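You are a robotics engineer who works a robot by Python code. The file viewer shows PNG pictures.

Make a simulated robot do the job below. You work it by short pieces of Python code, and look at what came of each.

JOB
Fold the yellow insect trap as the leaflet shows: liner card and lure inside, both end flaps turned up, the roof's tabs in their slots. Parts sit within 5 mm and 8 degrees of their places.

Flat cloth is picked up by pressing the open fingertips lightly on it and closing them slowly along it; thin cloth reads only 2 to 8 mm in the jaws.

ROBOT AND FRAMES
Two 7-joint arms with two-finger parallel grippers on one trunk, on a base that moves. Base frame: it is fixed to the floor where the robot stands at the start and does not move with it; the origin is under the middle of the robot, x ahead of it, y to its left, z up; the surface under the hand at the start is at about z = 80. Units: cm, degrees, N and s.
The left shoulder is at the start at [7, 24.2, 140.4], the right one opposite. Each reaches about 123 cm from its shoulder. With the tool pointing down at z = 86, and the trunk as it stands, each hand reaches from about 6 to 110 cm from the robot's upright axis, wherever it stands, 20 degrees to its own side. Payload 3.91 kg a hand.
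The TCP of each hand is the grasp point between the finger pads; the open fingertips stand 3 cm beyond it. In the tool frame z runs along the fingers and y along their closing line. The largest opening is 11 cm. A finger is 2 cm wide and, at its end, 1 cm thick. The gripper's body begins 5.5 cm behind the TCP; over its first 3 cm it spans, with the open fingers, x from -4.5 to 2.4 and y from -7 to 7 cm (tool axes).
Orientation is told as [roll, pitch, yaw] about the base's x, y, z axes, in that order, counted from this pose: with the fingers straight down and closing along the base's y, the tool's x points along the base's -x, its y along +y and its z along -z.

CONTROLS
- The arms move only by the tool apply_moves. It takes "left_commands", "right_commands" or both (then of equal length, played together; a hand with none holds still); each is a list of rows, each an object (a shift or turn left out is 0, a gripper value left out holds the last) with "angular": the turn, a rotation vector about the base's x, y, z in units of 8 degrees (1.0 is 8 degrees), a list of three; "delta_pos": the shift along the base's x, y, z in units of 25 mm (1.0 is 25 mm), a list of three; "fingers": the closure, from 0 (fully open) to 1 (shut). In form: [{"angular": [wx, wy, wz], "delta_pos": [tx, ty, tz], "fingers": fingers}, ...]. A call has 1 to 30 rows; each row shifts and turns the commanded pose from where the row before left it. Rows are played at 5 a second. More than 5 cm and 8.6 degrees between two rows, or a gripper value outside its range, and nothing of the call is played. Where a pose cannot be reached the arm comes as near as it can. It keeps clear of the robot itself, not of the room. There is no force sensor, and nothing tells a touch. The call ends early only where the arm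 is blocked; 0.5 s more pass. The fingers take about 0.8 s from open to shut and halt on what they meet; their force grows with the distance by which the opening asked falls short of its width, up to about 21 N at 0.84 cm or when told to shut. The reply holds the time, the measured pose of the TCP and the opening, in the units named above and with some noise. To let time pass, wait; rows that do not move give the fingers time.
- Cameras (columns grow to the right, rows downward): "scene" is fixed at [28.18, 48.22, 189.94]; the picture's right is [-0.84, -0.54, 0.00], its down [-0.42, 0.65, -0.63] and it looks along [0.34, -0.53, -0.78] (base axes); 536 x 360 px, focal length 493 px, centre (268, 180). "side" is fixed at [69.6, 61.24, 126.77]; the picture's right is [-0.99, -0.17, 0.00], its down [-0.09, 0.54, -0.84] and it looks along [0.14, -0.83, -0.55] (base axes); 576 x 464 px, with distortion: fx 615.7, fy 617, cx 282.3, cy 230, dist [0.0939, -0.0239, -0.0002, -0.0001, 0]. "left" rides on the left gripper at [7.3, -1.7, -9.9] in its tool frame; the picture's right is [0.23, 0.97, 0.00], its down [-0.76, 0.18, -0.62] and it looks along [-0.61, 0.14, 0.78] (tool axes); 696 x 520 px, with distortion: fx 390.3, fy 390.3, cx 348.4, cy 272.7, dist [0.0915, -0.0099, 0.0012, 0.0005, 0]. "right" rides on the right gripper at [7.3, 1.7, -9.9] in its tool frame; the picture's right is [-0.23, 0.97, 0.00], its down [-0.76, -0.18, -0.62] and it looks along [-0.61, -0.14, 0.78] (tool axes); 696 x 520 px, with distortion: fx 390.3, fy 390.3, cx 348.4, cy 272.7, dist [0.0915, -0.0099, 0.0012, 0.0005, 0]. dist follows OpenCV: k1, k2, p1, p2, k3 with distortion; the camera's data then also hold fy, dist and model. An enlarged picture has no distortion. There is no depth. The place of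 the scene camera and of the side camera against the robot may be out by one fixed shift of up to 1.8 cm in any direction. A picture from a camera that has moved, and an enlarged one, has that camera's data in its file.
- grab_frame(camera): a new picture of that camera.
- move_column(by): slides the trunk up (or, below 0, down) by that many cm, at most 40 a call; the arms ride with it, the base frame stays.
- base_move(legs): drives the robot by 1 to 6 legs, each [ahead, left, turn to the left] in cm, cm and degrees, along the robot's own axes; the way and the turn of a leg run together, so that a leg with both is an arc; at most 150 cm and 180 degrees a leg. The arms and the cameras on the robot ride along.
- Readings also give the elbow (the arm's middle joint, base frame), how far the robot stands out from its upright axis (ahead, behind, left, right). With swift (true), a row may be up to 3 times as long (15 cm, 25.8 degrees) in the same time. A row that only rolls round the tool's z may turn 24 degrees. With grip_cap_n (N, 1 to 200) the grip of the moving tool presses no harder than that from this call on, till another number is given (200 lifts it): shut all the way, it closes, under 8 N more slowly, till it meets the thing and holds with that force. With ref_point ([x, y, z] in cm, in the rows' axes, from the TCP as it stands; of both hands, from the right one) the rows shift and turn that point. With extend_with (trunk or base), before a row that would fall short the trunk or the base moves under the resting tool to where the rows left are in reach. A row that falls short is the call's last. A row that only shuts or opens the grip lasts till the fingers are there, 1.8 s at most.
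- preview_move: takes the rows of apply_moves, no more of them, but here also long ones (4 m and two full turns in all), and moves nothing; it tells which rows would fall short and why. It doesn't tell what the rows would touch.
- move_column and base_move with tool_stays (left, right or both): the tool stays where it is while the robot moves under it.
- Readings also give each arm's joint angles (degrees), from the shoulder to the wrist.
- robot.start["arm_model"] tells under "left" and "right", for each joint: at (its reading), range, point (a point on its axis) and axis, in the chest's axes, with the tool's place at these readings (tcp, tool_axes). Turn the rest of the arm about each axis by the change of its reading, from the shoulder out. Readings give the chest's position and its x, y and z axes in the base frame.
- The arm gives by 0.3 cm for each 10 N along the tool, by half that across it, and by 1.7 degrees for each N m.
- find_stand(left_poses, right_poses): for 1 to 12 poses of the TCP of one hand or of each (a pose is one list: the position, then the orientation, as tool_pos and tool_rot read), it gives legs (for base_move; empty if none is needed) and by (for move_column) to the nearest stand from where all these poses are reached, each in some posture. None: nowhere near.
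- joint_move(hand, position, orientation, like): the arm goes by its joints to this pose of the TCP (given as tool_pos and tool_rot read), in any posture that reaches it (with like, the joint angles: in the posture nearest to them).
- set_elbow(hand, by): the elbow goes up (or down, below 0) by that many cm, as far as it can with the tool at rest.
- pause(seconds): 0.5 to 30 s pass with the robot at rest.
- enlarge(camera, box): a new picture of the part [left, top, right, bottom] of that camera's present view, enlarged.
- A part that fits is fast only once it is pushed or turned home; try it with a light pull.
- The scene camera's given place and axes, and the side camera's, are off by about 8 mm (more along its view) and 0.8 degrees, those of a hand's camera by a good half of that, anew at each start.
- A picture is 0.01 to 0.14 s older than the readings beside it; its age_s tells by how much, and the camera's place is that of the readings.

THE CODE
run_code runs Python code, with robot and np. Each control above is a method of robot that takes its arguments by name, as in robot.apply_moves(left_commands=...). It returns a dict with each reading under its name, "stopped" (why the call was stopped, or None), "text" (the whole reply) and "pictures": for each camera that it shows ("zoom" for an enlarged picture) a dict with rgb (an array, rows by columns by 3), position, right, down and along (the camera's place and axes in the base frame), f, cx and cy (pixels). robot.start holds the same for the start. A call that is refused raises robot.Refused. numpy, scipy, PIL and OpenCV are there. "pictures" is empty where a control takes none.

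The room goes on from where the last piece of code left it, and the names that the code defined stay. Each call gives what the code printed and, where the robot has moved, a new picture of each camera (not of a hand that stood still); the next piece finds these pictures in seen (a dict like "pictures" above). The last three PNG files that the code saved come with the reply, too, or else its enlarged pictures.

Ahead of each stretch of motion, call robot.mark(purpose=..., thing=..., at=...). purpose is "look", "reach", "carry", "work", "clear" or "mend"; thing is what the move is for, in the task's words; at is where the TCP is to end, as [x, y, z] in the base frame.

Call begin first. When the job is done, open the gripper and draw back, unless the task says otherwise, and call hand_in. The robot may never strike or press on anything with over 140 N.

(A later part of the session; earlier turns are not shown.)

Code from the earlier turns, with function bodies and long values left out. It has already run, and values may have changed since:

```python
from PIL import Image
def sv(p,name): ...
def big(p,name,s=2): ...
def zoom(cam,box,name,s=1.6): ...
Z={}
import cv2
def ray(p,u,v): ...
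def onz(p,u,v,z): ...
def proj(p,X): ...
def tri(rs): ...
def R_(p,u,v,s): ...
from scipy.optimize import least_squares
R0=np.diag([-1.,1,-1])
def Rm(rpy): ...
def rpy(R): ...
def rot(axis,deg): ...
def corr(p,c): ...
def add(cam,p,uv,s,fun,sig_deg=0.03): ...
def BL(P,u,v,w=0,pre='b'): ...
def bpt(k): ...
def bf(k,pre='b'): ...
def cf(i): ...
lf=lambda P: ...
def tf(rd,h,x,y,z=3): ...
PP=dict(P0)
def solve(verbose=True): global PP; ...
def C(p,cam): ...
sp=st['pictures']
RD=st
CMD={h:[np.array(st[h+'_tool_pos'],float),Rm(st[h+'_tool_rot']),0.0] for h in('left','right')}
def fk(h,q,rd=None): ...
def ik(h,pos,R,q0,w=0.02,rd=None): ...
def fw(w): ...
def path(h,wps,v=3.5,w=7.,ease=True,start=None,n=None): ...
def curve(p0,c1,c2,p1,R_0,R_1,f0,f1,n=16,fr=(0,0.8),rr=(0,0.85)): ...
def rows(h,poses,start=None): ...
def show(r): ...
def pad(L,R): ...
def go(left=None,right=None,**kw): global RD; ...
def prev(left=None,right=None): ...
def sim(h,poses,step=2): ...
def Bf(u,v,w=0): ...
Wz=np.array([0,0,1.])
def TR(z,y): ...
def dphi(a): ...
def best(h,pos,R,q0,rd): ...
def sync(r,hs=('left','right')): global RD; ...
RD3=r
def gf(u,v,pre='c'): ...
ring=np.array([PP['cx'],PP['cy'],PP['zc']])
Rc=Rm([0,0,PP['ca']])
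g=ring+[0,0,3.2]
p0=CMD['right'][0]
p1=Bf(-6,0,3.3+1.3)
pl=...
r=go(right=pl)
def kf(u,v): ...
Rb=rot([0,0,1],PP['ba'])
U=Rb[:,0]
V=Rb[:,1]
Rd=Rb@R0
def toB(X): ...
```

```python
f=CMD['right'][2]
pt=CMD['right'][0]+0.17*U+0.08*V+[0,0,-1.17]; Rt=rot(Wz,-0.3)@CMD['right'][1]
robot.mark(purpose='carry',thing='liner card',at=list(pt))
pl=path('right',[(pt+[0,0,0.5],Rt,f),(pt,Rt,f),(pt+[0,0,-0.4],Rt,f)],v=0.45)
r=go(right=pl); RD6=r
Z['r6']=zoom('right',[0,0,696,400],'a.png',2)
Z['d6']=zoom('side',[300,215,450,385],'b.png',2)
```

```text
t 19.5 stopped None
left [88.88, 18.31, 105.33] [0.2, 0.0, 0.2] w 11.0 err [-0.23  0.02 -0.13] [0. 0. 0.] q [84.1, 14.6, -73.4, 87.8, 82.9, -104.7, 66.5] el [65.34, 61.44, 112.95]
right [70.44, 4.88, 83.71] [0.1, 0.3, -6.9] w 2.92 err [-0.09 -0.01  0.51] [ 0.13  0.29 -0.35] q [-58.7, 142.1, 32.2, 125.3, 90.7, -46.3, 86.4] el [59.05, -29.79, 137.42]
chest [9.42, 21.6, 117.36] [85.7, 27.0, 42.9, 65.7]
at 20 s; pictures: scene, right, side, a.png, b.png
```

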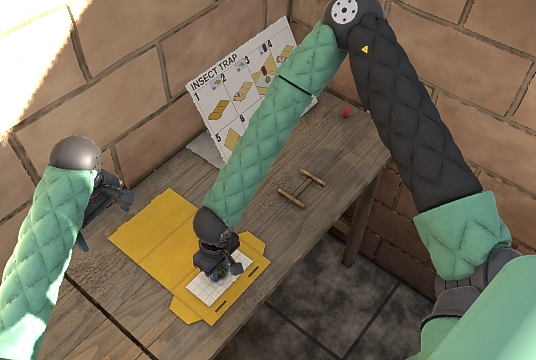

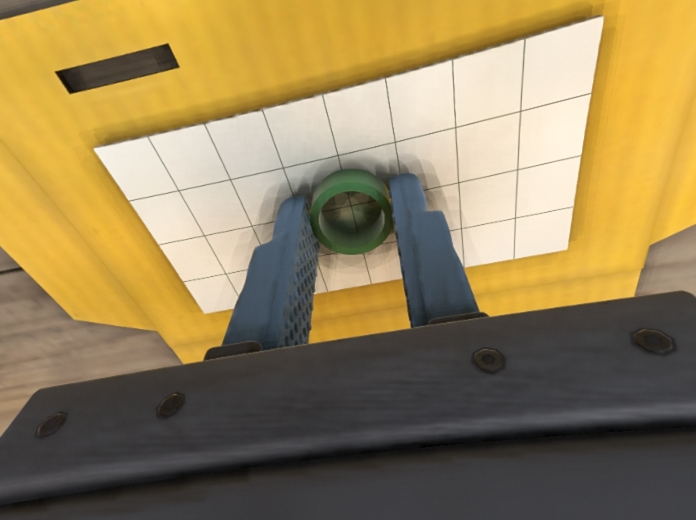

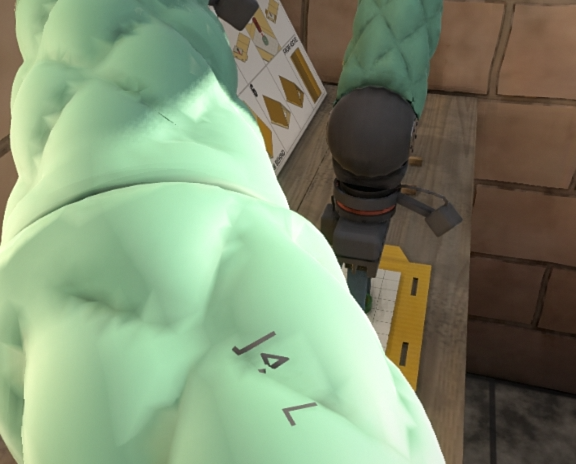

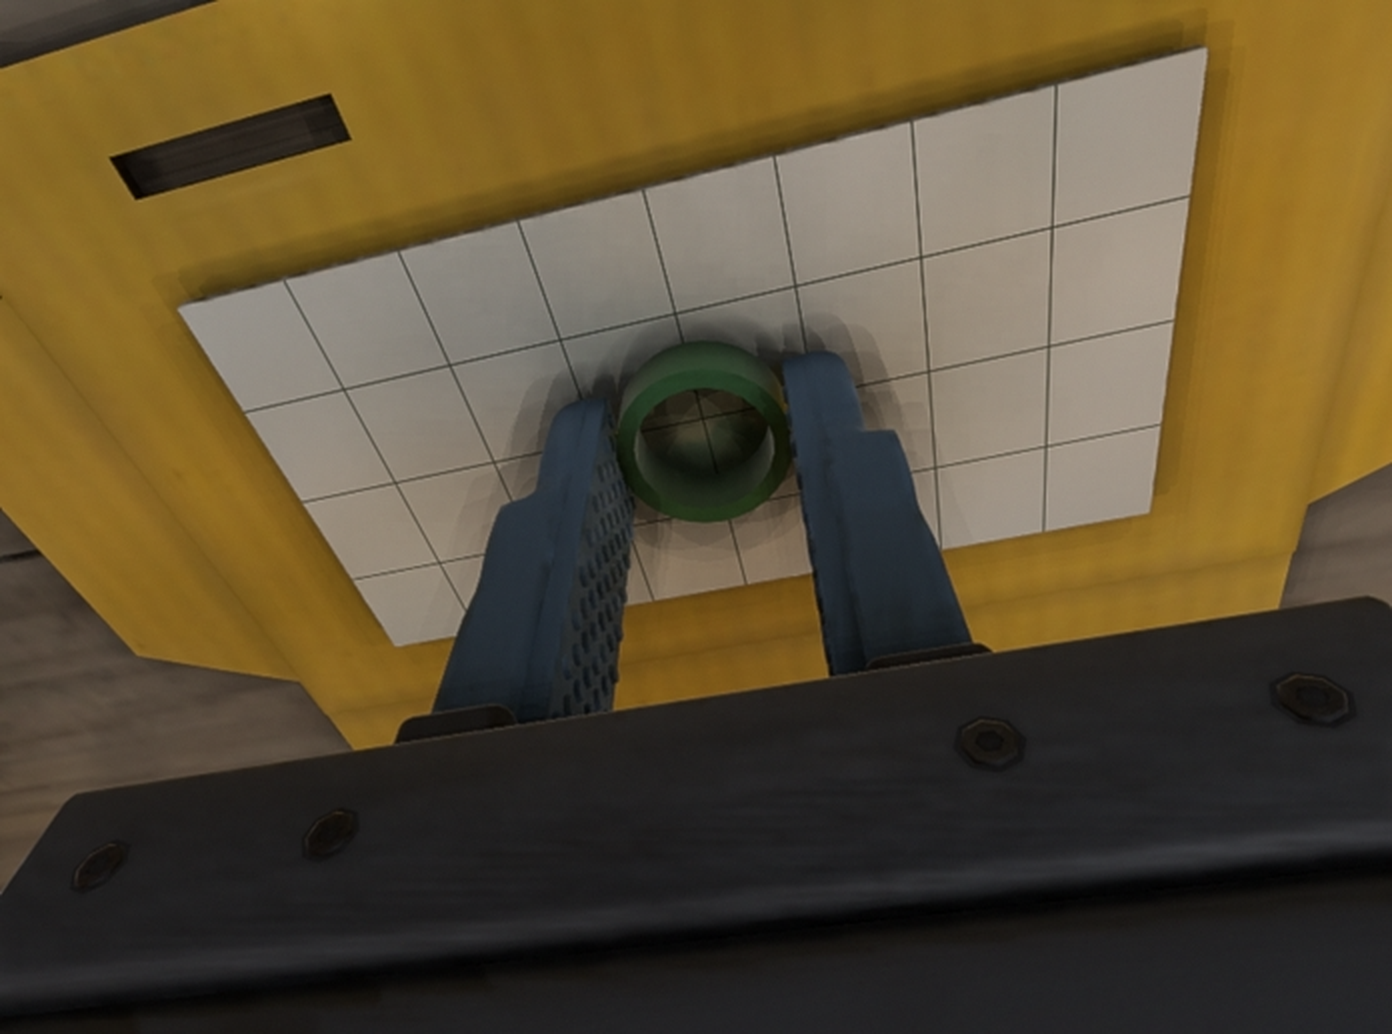

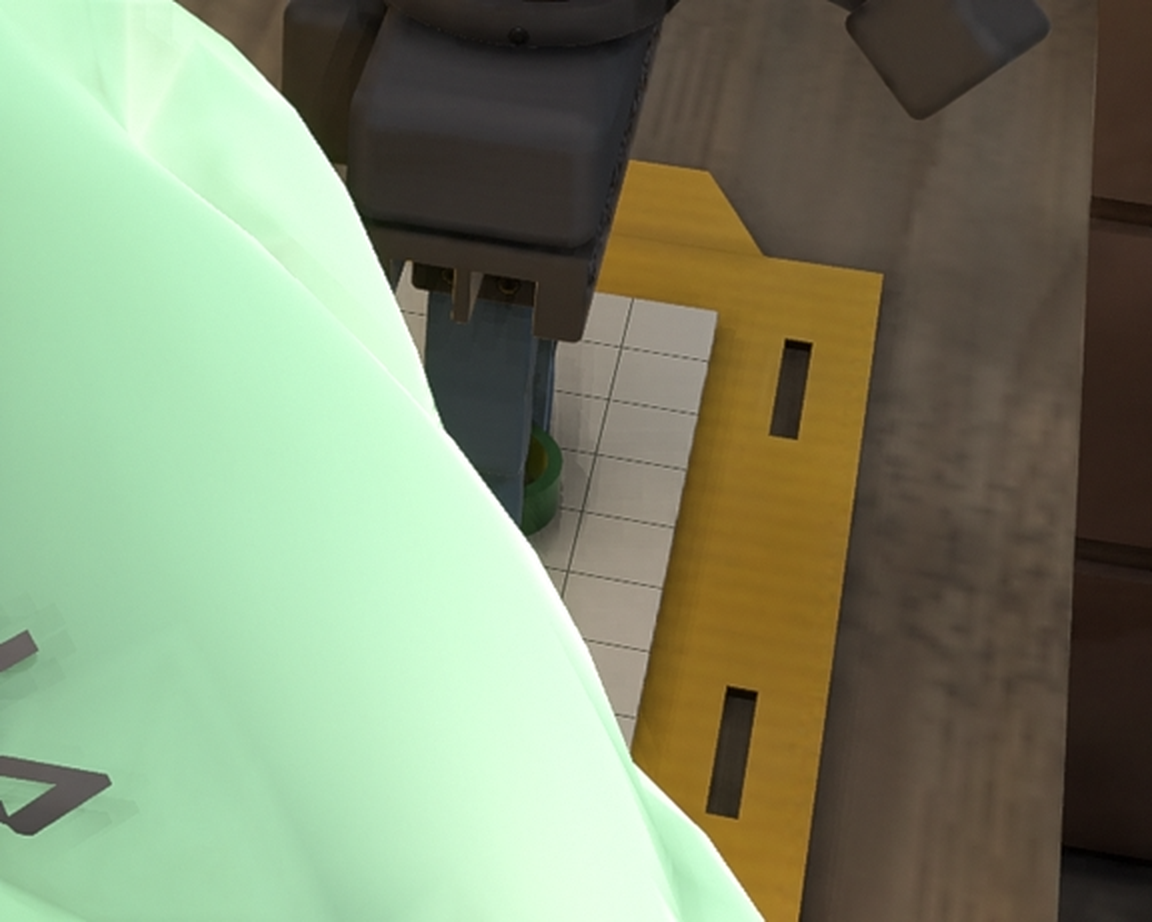

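```python
def px(uv,s): return ((uv[0]+.5)/s-.5,(uv[1]+.5)/s-.5)
X,e=tri([ray(C(Z['d6'],'side'),*px((717,311),2)),ray(C(Z['r6'],'right'),*px((179,309),2))]); print(toB(X),e)
q=C(Z['r6'],'right')
for uv in [(704,418),(1207,49),(1150,513),(395,646),(179,309)]: print(toB(onz(q,*px(uv,2),PP['zt']+.3)))
for uv in [(109,158),(352,140),(137,656),(299,682),(1307,505)]: print('blank',toB(onz(q,*px(uv,2),PP['zt'])))
print('side',toB(onz(C(Z['d6'],'side'),*px((717,311),2),PP['zt']+.3)))
# wall at right: triangulate nothing moved; preview way to lure
lure=np.array([PP['lx'],PP['ly'],PP['lz']]); print(lure)
p0=np.array(RD['right_tool_pos']); Rl=Rm([0,0,-8]); p1=lure+[0,1.0,3+3.0]
up=[(p0,CMD['right'][1],fw(3.6)),(p0+[0,0,0.2],CMD['right'][1],fw(4.2))]
pl=up+path('right',curve(up[-1][0],p0+[0,0,13],p1+[-3,6,6],p1,CMD['right'][1],Rl,fw(4.2),fw(4.2),n=30),v=4.2,start=up[-1])
prev(right=pl); print(len(pl)); sim('right',pl,3)
```

```text
[-9.93 -8.08  0.33] [0.03, 0.03]
[-5.92 -0.12  0.3 ]
[-9.88  7.9   0.3 ]
[-1.86  7.92  0.3 ]
[-1.92 -8.15  0.3 ]
[-9.9  -8.11  0.3 ]
blank [-12.15  -7.92   0.  ]
blank [-11.52  -4.21   0.  ]
blank [ -2.74 -14.34   0.  ]
blank [ -1.09 -11.14   0.  ]
blank [-1.09 11.08  0.  ]
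side [-9.96 -8.09  0.3 ]
[ 70.59 -63.51  83.21]
every row is in reach
24
0 [70.44  4.88 83.71] [-60. 142.  32. 124.  92. -46.  85.] 0.0 el [ 59.27 -29.79 137.06]
3 [70.42  4.41 85.67] [-57. 141.  33. 124.  94. -48.  83.] 0.0 el [ 58.1  -30.75 138.12]
6 [70.09 -3.45 90.59] [-49. 131.  28. 127.  97. -53.  73.] 0.0 el [ 50.46 -38.61 139.33]
9 [ 69.68 -15.39  92.84] [-37. 117.  19. 125.  97. -61.  59.] 0.0 el [ 39.79 -47.54 135.91]
12 [ 69.37 -27.53  93.63] [-20. 103.   6. 120.  94. -72.  45.] 0.01 el [ 29.5 -53.6 128. ]
15 [ 69.22 -39.7   93.49] [  1. 106. -19. 112.  99. -67.  30.] 0.01 el [ 25.05 -53.64 131.49]
18 [ 69.37 -51.82  92.39] [  5. 107. -29. 100. 104. -65.  15.] 0.0 el [ 23.72 -53.72 131.86]
21 [ 70.15 -61.    90.15] [  4. 103. -29.  88. 105. -67.   4.] 0.0 el [ 24.24 -54.57 128.07]
23 [ 70.59 -62.51  89.21] [  3. 101. -27.  86. 104. -68.   3.] 0.0 el [ 24.56 -54.84 126.36]
at 20 s; pictures: scene, side
```

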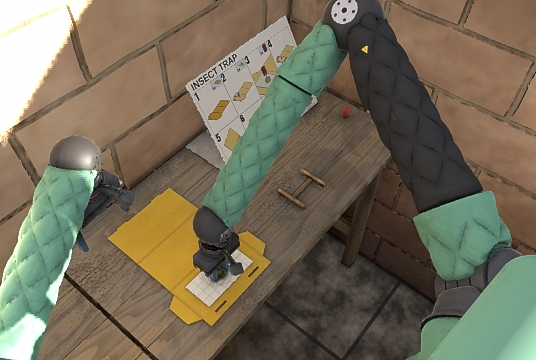

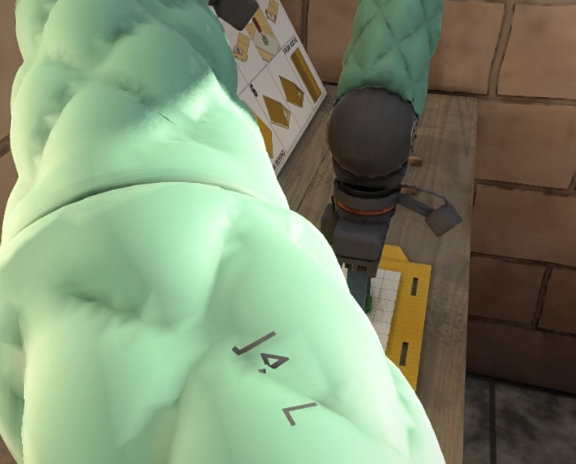

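```python
Z['sw']=zoom('scene',[330,60,480,260],'a.png',2)
Z['dw']=zoom('side',[420,0,576,330],'b.png',2)
```

```text
at 20 s; pictures: a.png, b.png
```

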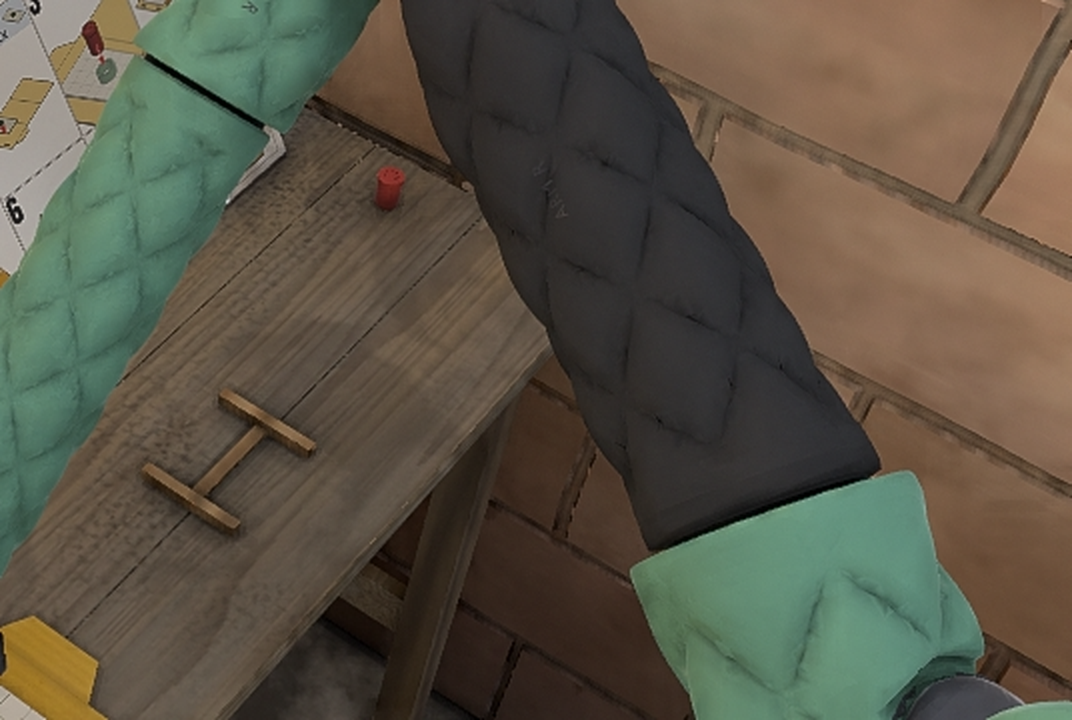

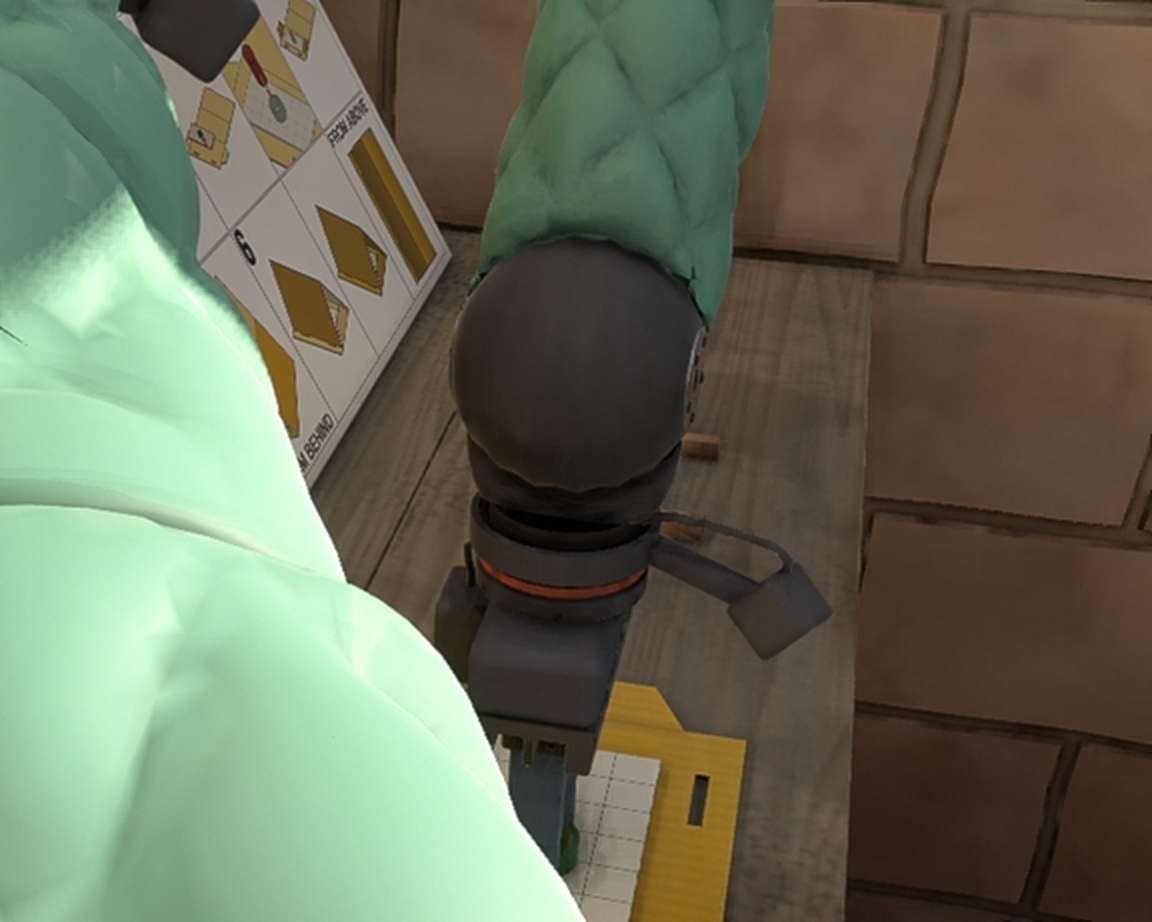

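```python
s_=C(sp['scene'],'scene'); dw=C(Z['dw'],'side')
def so(u,v): return 385+(u/2-268)/1.8,100+(v/2-180)/1.8
for a,b in [((667,487),(913,272)),((720,318),(958,6)),((607,627),(866,508))]:
    print(tri([ray(s_,*so(*a)),ray(dw,*px(b,2))]))
# horizontal joint through A and D: use the height of A
A_,_=tri([ray(s_,*so(667,487)),ray(dw,*px((913,272),2))]);B_,_=tri([ray(s_,*so(720,318)),ray(dw,*px((958,6),2))])
print([onz(s_,*so(*a),A_[2]) for a in[(279,293),(872,600),(1070,706)]],[onz(s_,*so(*a),B_[2]) for a in[(305,120),(510,215),(970,432)]])
```

```text
(array([ 46.78, -70.32,  78.77]), [0.14, 0.14])
(array([ 47.26, -69.37,  98.46]), [0.13, 0.13])
(array([ 47.32, -70.29,  58.64]), [0.5, 0.5])
[array([ 88.4 , -74.22,  78.77]), array([ 27.56, -67.56,  78.77]), array([ 10.74, -65.36,  78.77])] [array([ 87.76, -74.35,  98.46]), array([ 66.89, -72.16,  98.46]), array([ 26.99, -67.58,  98.46])]
at 20 s; pictures: none, as the robot has not moved
```

```python
Rl=Rm([0,0,-6.5]); p1=lure+[0,0.6,3+2.0]
pc=CMD['right'][0]
up=[(pc+[0,0,0.3],CMD['right'][1],fw(3.6)),(pc+[0,0,0.6],CMD['right'][1],fw(4.2))]
robot.mark(purpose='reach',thing='lure',at=list(p1))
pl=up+path('right',curve(up[-1][0],p0+[0,0,13],p1+[-3,7,6],p1,CMD['right'][1],Rl,fw(4.2),fw(4.0),n=30),v=4.2,start=up[-1])
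r=go(right=pl); RD7=r
Z['r7']=zoom('right',[230,90,470,280],'a.png',1.6)
Z['d7']=zoom('side',[335,45,425,120],'b.png',1.6)
Z['s7']=zoom('scene',[160,215,280,335],'c.png',2.4)
```

```text
t 24.9 stopped None
left [89.0, 18.4, 105.45] [0.2, 0.0, 0.2] w 11.0 err [-0.11  0.11 -0.01] [0. 0. 0.] q [84.0, 15.0, -73.3, 87.8, 83.0, -104.6, 66.2] el [65.27, 61.16, 112.66]
right [70.43, -62.93, 88.13] [0.1, -0.2, -7.0] w 4.04 err [-0.16 -0.02 -0.08] [ 0.08 -0.21 -0.5 ] q [6.5, 102.7, -32.0, 87.3, 104.9, -65.3, 1.8] el [24.49, -54.75, 127.6]
chest [9.32, 21.12, 117.22] [85.8, 27.0, 42.9, 95.7]
at 25 s; pictures: scene, right, side, a.png, b.png, c.png
```

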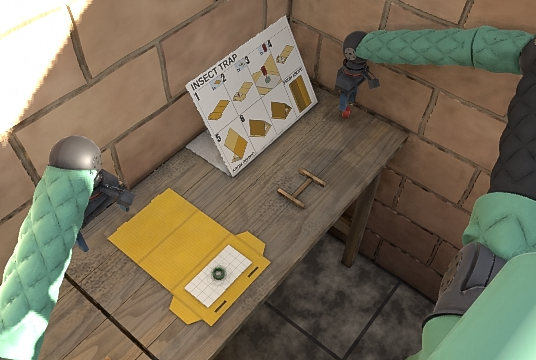

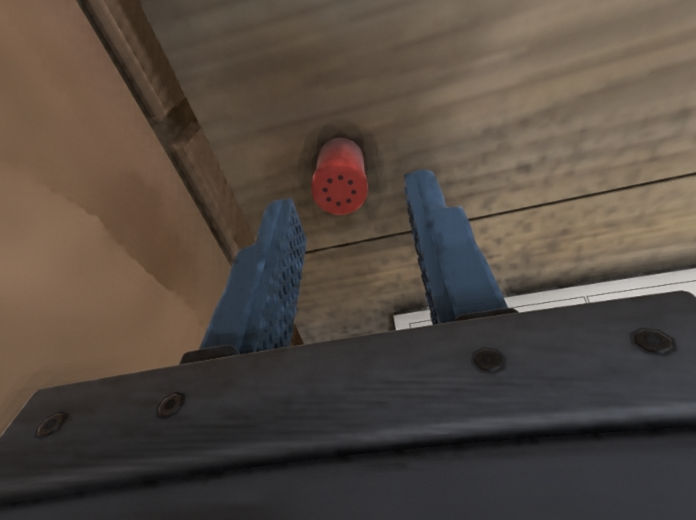

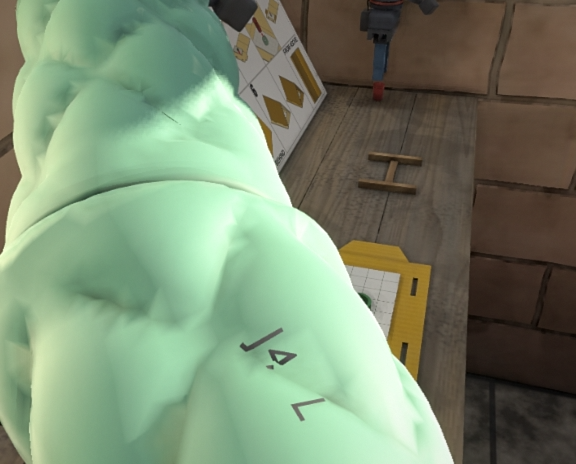

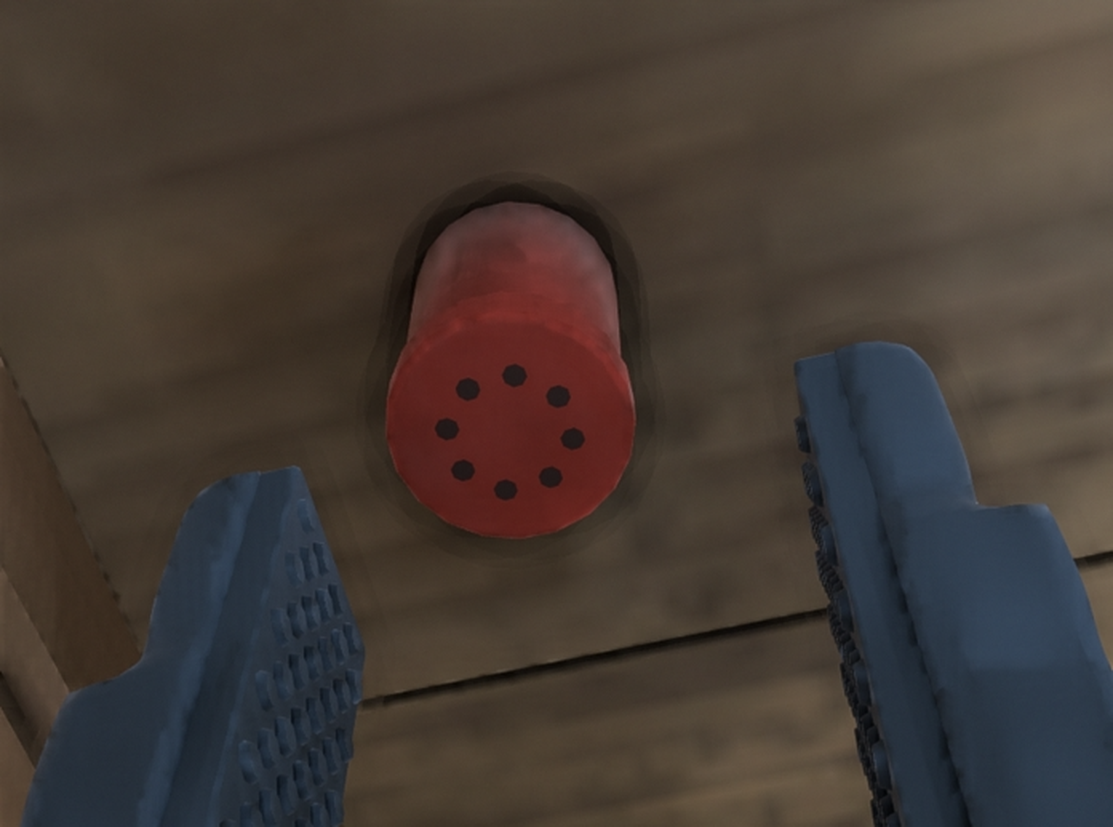

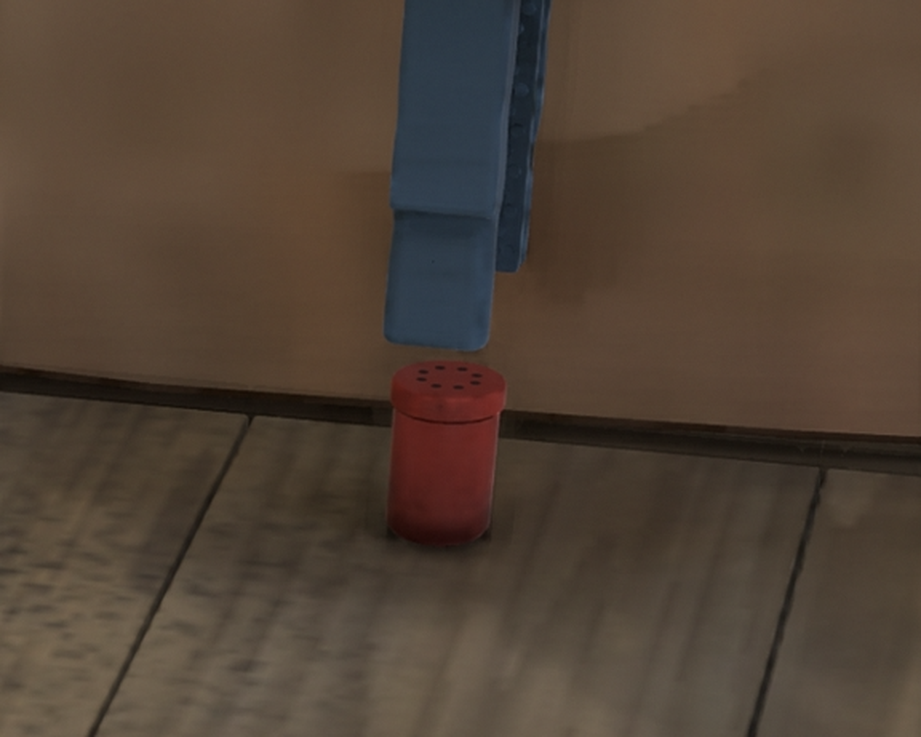

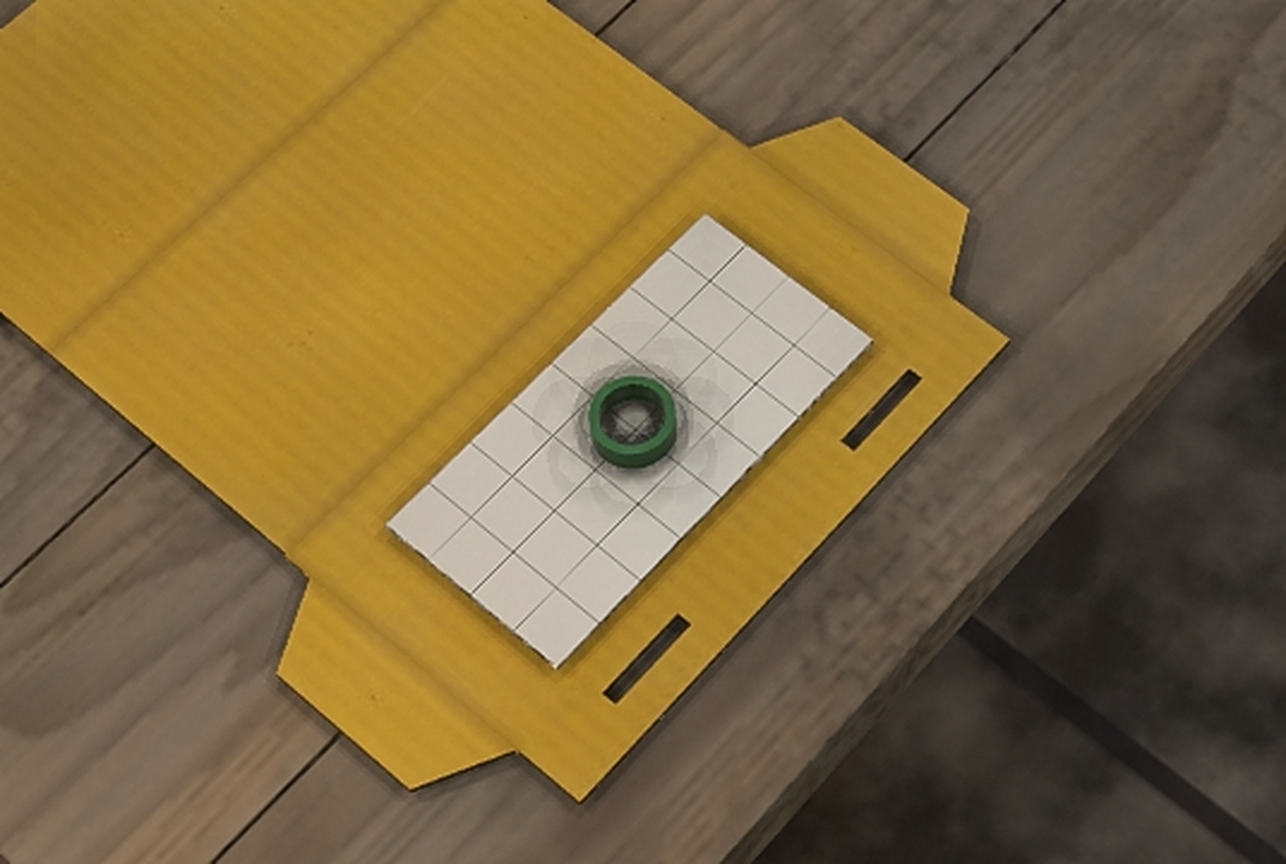

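```python
add('right',Z['r7'],(510,433),1.6,lf,0.15)
X,e=tri([ray(C(Z['r7'],'right'),*px((510,433),1.6)),ray(C(Z['d7'],'side'),*px((449,377),1.6))]); print(X,e,lure)
print(onz(C(Z['r7'],'right'),*px((510,433),1.6),83.2))
L=(X+onz(C(Z['r7'],'right'),*px((510,433),1.6),83.2))/2
g=np.array([L[0]+0.05,L[1]+0.03,83.2-1.4+3.05]); print(g)
robot.mark(purpose='reach',thing='lure',at=list(g))
pl=path('right',[(g+[0,0,1.6],Rl,fw(3.8)),(g,Rl,fw(3.4))],v=1.1)
pl+=[(g,Rl,fw(2.5)),(g,Rl,fw(1.2)),(g,Rl,fw(1.0))]
r=go(right=pl,grip_cap_n=18); RD8=r
Z['r8']=zoom('right',[230,90,470,280],'a.png',1.6)
Z['d8']=zoom('side',[335,45,425,120],'b.png',1.6)
```

```text
[ 70.53 -63.61  83.13] [0.05, 0.05] [ 70.59 -63.51  83.21]
[ 70.43 -63.58  83.2 ]
[ 70.53 -63.56  84.85]
t 27.7 stopped None
left [89.01, 18.39, 105.44] [0.2, 0.0, 0.2] w 11.0 err [-0.1   0.1  -0.02] [0. 0. 0.] q [84.0, 14.9, -73.3, 87.8, 83.0, -104.6, 66.2] el [65.27, 61.16, 112.66]
right [70.69, -63.58, 84.76] [-0.2, 0.0, -6.9] w 2.07 err [ 0.16 -0.02 -0.09] [-0.2   0.02 -0.4 ] q [5.1, 99.6, -31.1, 85.4, 102.2, -64.9, 1.8] el [24.6, -55.17, 124.95]
chest [9.32, 21.12, 117.21] [85.8, 27.0, 42.8, 96.4]
at 28 s; pictures: scene, right, side, a.png, b.png
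```

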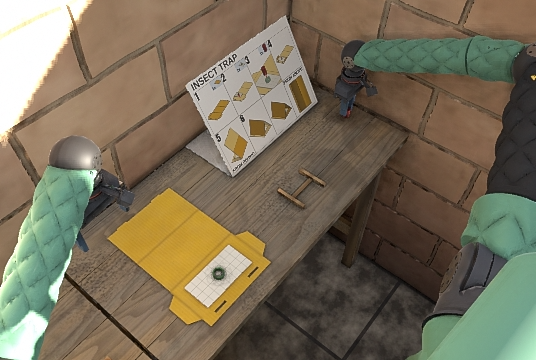

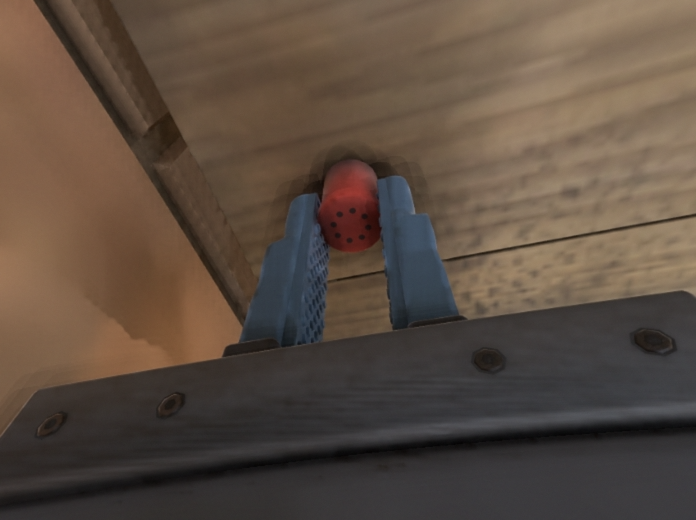

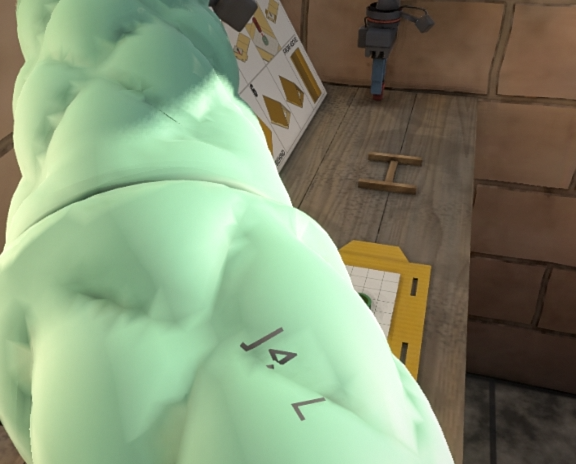

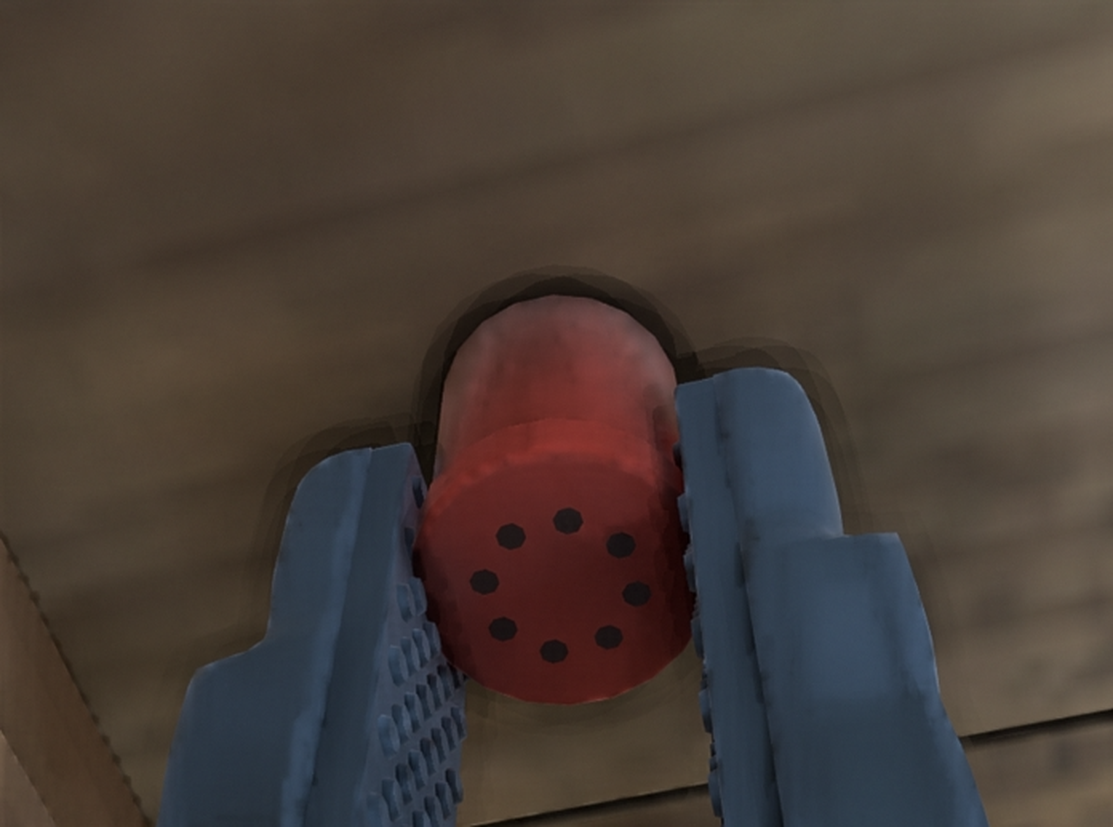

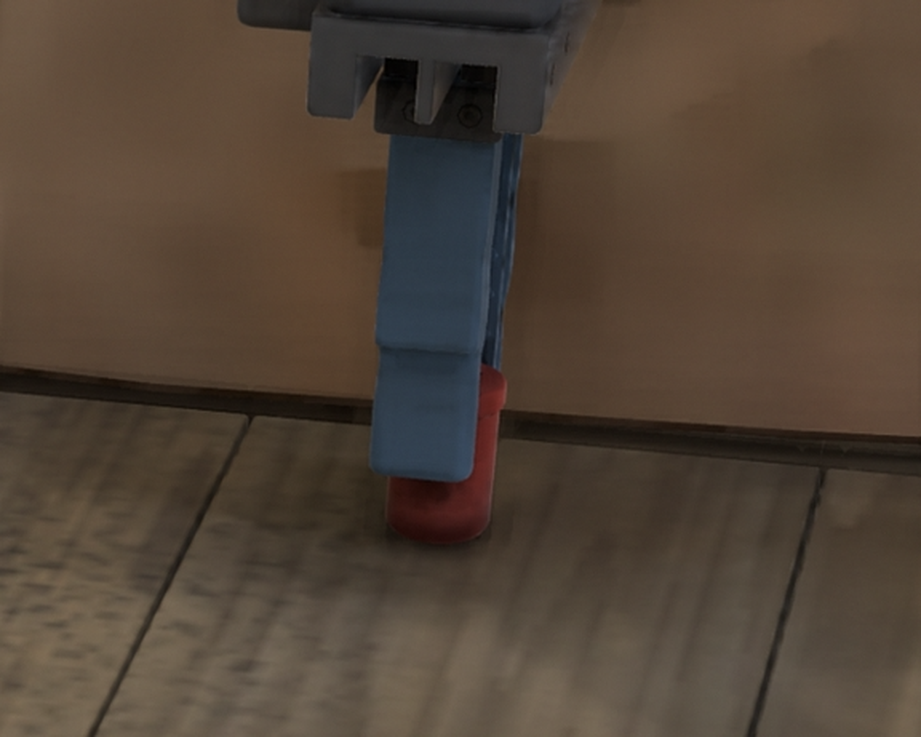

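```python
CAMT={'right':np.array([7.3,1.7,-9.9]),'left':np.array([7.3,-1.7,-9.9])}
Xl=onz(C(Z['r8'],'right'),*px((560,587),1.6),83.17)
Rr=Rm(RD8['right_tool_rot']); lt=Rr.T@(Xl-np.array(RD8['right_tool_pos'])); print('lure top in tool',lt, Z['r8']['position'], np.array(RD8['right_tool_pos'])+Rr@CAMT['right'])
p0=CMD['right'][0]; f=CMD['right'][2]
ringB=Bf(-5.92,-0.1,0)
p1=ringB-Rd@np.array([lt[0],lt[1],0]); p1[2]=87.3
pl=path('right',curve(p0,p0+[-1,4,12],p1+[0,-5,9],p1,CMD['right'][1],Rd,f,f,n=30),v=4.2)
prev(right=pl); print(len(pl))
robot.mark(purpose='carry',thing='lure',at=list(p1))
r=go(right=pl); RD9=r
Z['r9']=zoom('right',[230,70,470,260],'a.png',1.6)
Z['d9']=zoom('side',[320,245,420,325],'b.png',1.6)
Z['s9']=zoom('scene',[190,245,250,295],'c.png',2)
```

```text
lure top in tool [ 0.22 -0.05  1.59] [ 63.49 -60.94  94.56] [ 63.65 -60.98  94.65]
every row is in reach
22
t 32.6 stopped None
left [88.99, 18.43, 105.45] [0.2, 0.0, 0.2] w 11.0 err [-0.12  0.14 -0.01] [0. 0. 0.] q [84.1, 14.7, -73.4, 87.9, 82.9, -104.7, 66.6] el [65.05, 61.36, 112.71]
right [70.68, 4.88, 87.43] [0.2, -0.1, -6.5] w 2.07 err [-0.04  0.01  0.13] [ 0.19 -0.12 -0.1 ] q [-55.3, 140.5, 33.5, 126.3, 94.2, -49.2, 83.8] el [57.22, -31.21, 139.53]
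chest [9.48, 21.61, 117.45] [85.8, 27.0, 43.0, 66.9]
at 33 s; pictures: scene, right, side, a.png, b.png, c.png
```

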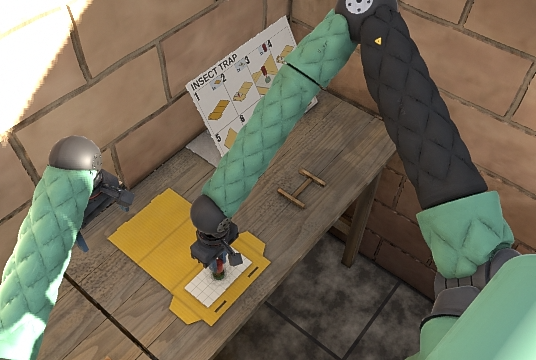

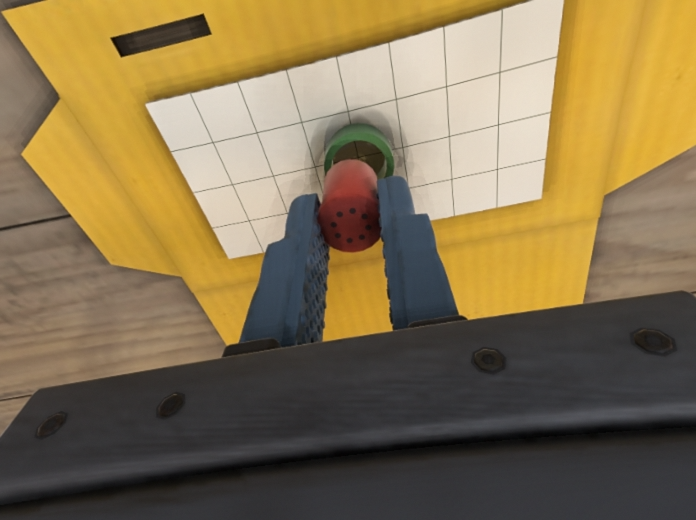

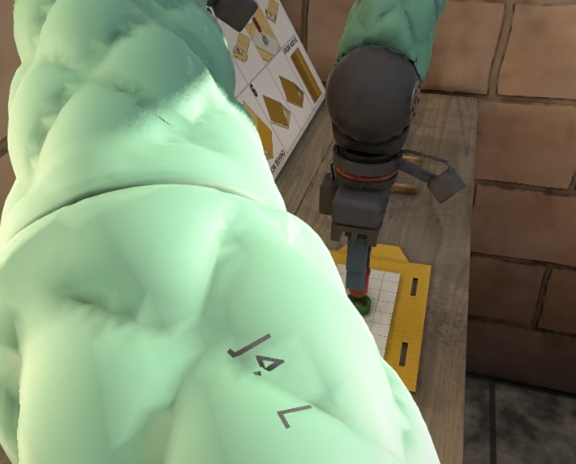

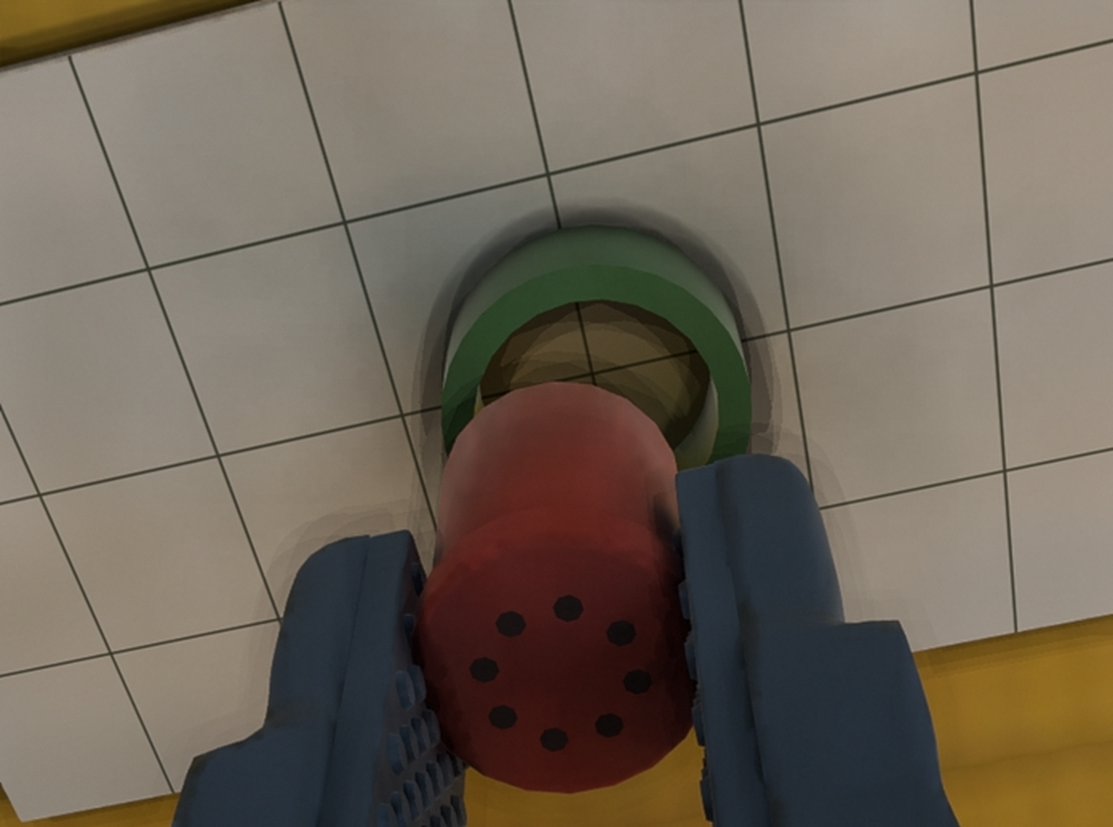

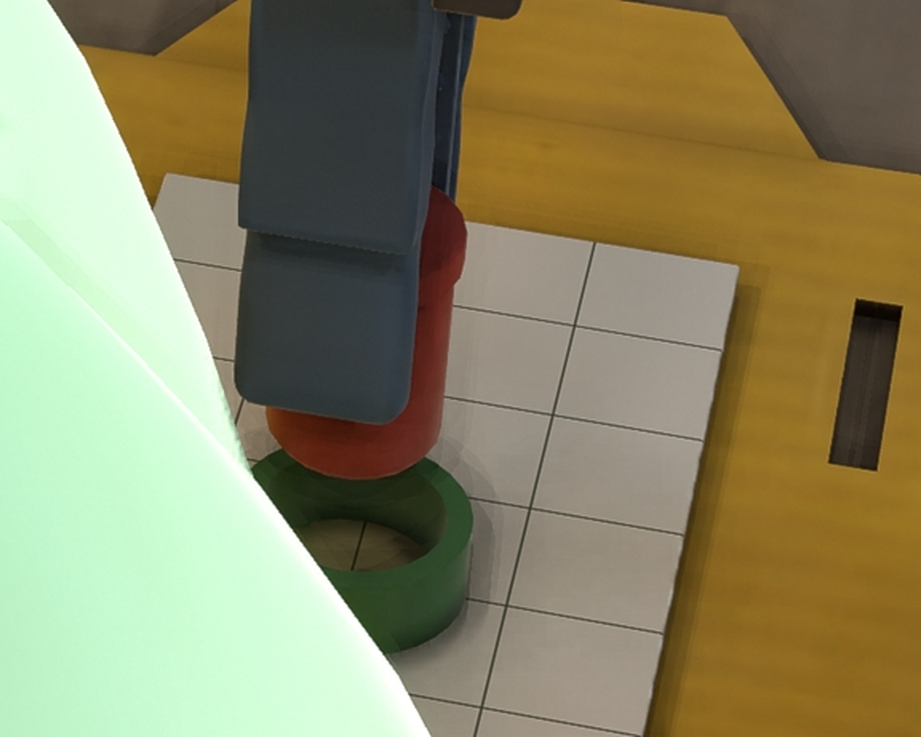

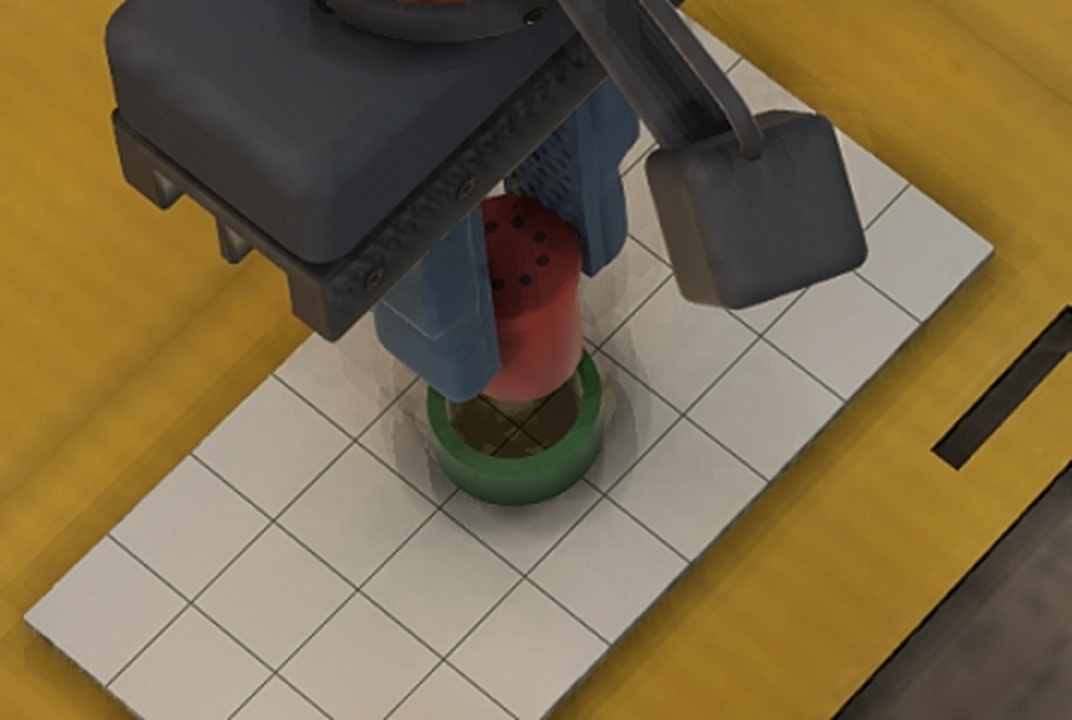

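```python
def refit(p,cam,obs,s,rotsig=0.15):
    # refine camera position (and a little its turn) against known 3D points
    q0=C(p,cam)
    def f(c): 
        q=corr(q0,c); return np.concatenate([(proj(q,[o[0] for o in obs])-np.array([px(o[1],s) for o in obs])).ravel()/0.7,c[:3]/0.3,c[3:]/rotsig])
    so_=least_squares(f,np.zeros(6)); print(cam,so_.x,'rms px',np.sqrt(np.mean(so_.fun[:-6]**2))*.7); return corr(q0,so_.x)
def K(u,v,w=0): return Bf(-5.92+u,-0.1+v,0.3+w)
qr=refit(Z['r9'],'right',[(K(0,0),(592,374)),(K(-2,0),(548,174)),(K(-2,2),(759,125)),(K(-2,4),(976,73)),(K(0,4),(991,287)),(K(2,4),(1004,471)),(K(0,2),(790,331)),(K(-2,-2),(344,221)),(K(-2,-4),(148,268)),(K(0,-4),(218,456)),(K(2,-6),(110,653)),(K(0,-2),(402,415))],1.6)
qs=refit(Z['s9'],'scene',[(K(0,0),(518,429)),(K(0,2),(441,509)),(K(0,4),(359,590)),(K(-2,2),(526,578)),(K(-2,4),(443,660)),(K(2,4),(273,521)),(K(2,2),(356,440)),(K(-2,-2),(685,416)),(K(-2,-4),(762,336)),(K(-4,-8),(994,248)),(K(4,8),(24,618))],2)
qd=refit(Z['d9'],'side',[(K(-4,-8),(739,266)),(K(4,-8),(167,174)),(K(-2,-6),(575,325)),(K(-2,-4),(553,414)),(K(-2,-2),(530,507)),(K(-2,0),(506,605))],1.6)
X,e=tri([ray(qr,*px((560,675),1.6)),ray(qs,*px((511,254),2))]); print('top',toB(X)-toB(K(0,0)),e)
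for h in (5.0,5.2,5.4): print(h,toB(onz(qr,*px((560,675),1.6),K(0,0)[2]+h))-toB(K(0,0)))
print('tcp',toB(RD['right_tool_pos'])-toB(K(0,0)))
def overlay(p,q,name,curves,s=1.6):
    im=cv2.resize(np.ascontiguousarray(p['rgb']).astype(np.uint8),None,fx=s,fy=s,interpolation=cv2.INTER_CUBIC)
    for cv_,col in curves:
        uv=(proj(q,cv_)+.5)*s-.5; cv2.polylines(im,[np.round(uv*16).astype(np.int32)],False,col,1,cv2.LINE_AA,4)
    Image.fromarray(im).save(name)
def circ(c,r): return [np.array(c)+r*(np.cos(t)*U+np.sin(t)*V) for t in np.linspace(0,2*np.pi,60)]
cv=[(circ(X,1.1),(0,255,255)),(circ(X-[0,0,3.3],1.0),(0,255,255)),(circ(K(0,0,1.2),1.15),(255,255,255)),(circ(K(0,0,1.2),1.5),(255,255,255))]
overlay(Z['r9'],qr,'a.png',cv);overlay(Z['d9'],qd,'b.png',cv);overlay(Z['s9'],qs,'c.png',cv,2)
```

```text
right [-0.36 -0.01  0.22  0.03  0.11 -0.24] rms px 0.3373363637720886
scene [ 0.08 -0.15  0.04  0.07  0.04 -0.1 ] rms px 0.5671490546101072
side [ 0.08 -0.04  0.02  0.11 -0.05 -0.06] rms px 0.5953073518741635
top [ 0.06 -0.36  5.49] [0.0, 0.0]
5.0 [ 0.36 -0.42  5.  ]
5.2 [ 0.24 -0.4   5.2 ]
5.4 [ 0.12 -0.37  5.4 ]
tcp [0.18 0.06 7.03]
at 33 s; pictures: a.png, b.png, c.png
```

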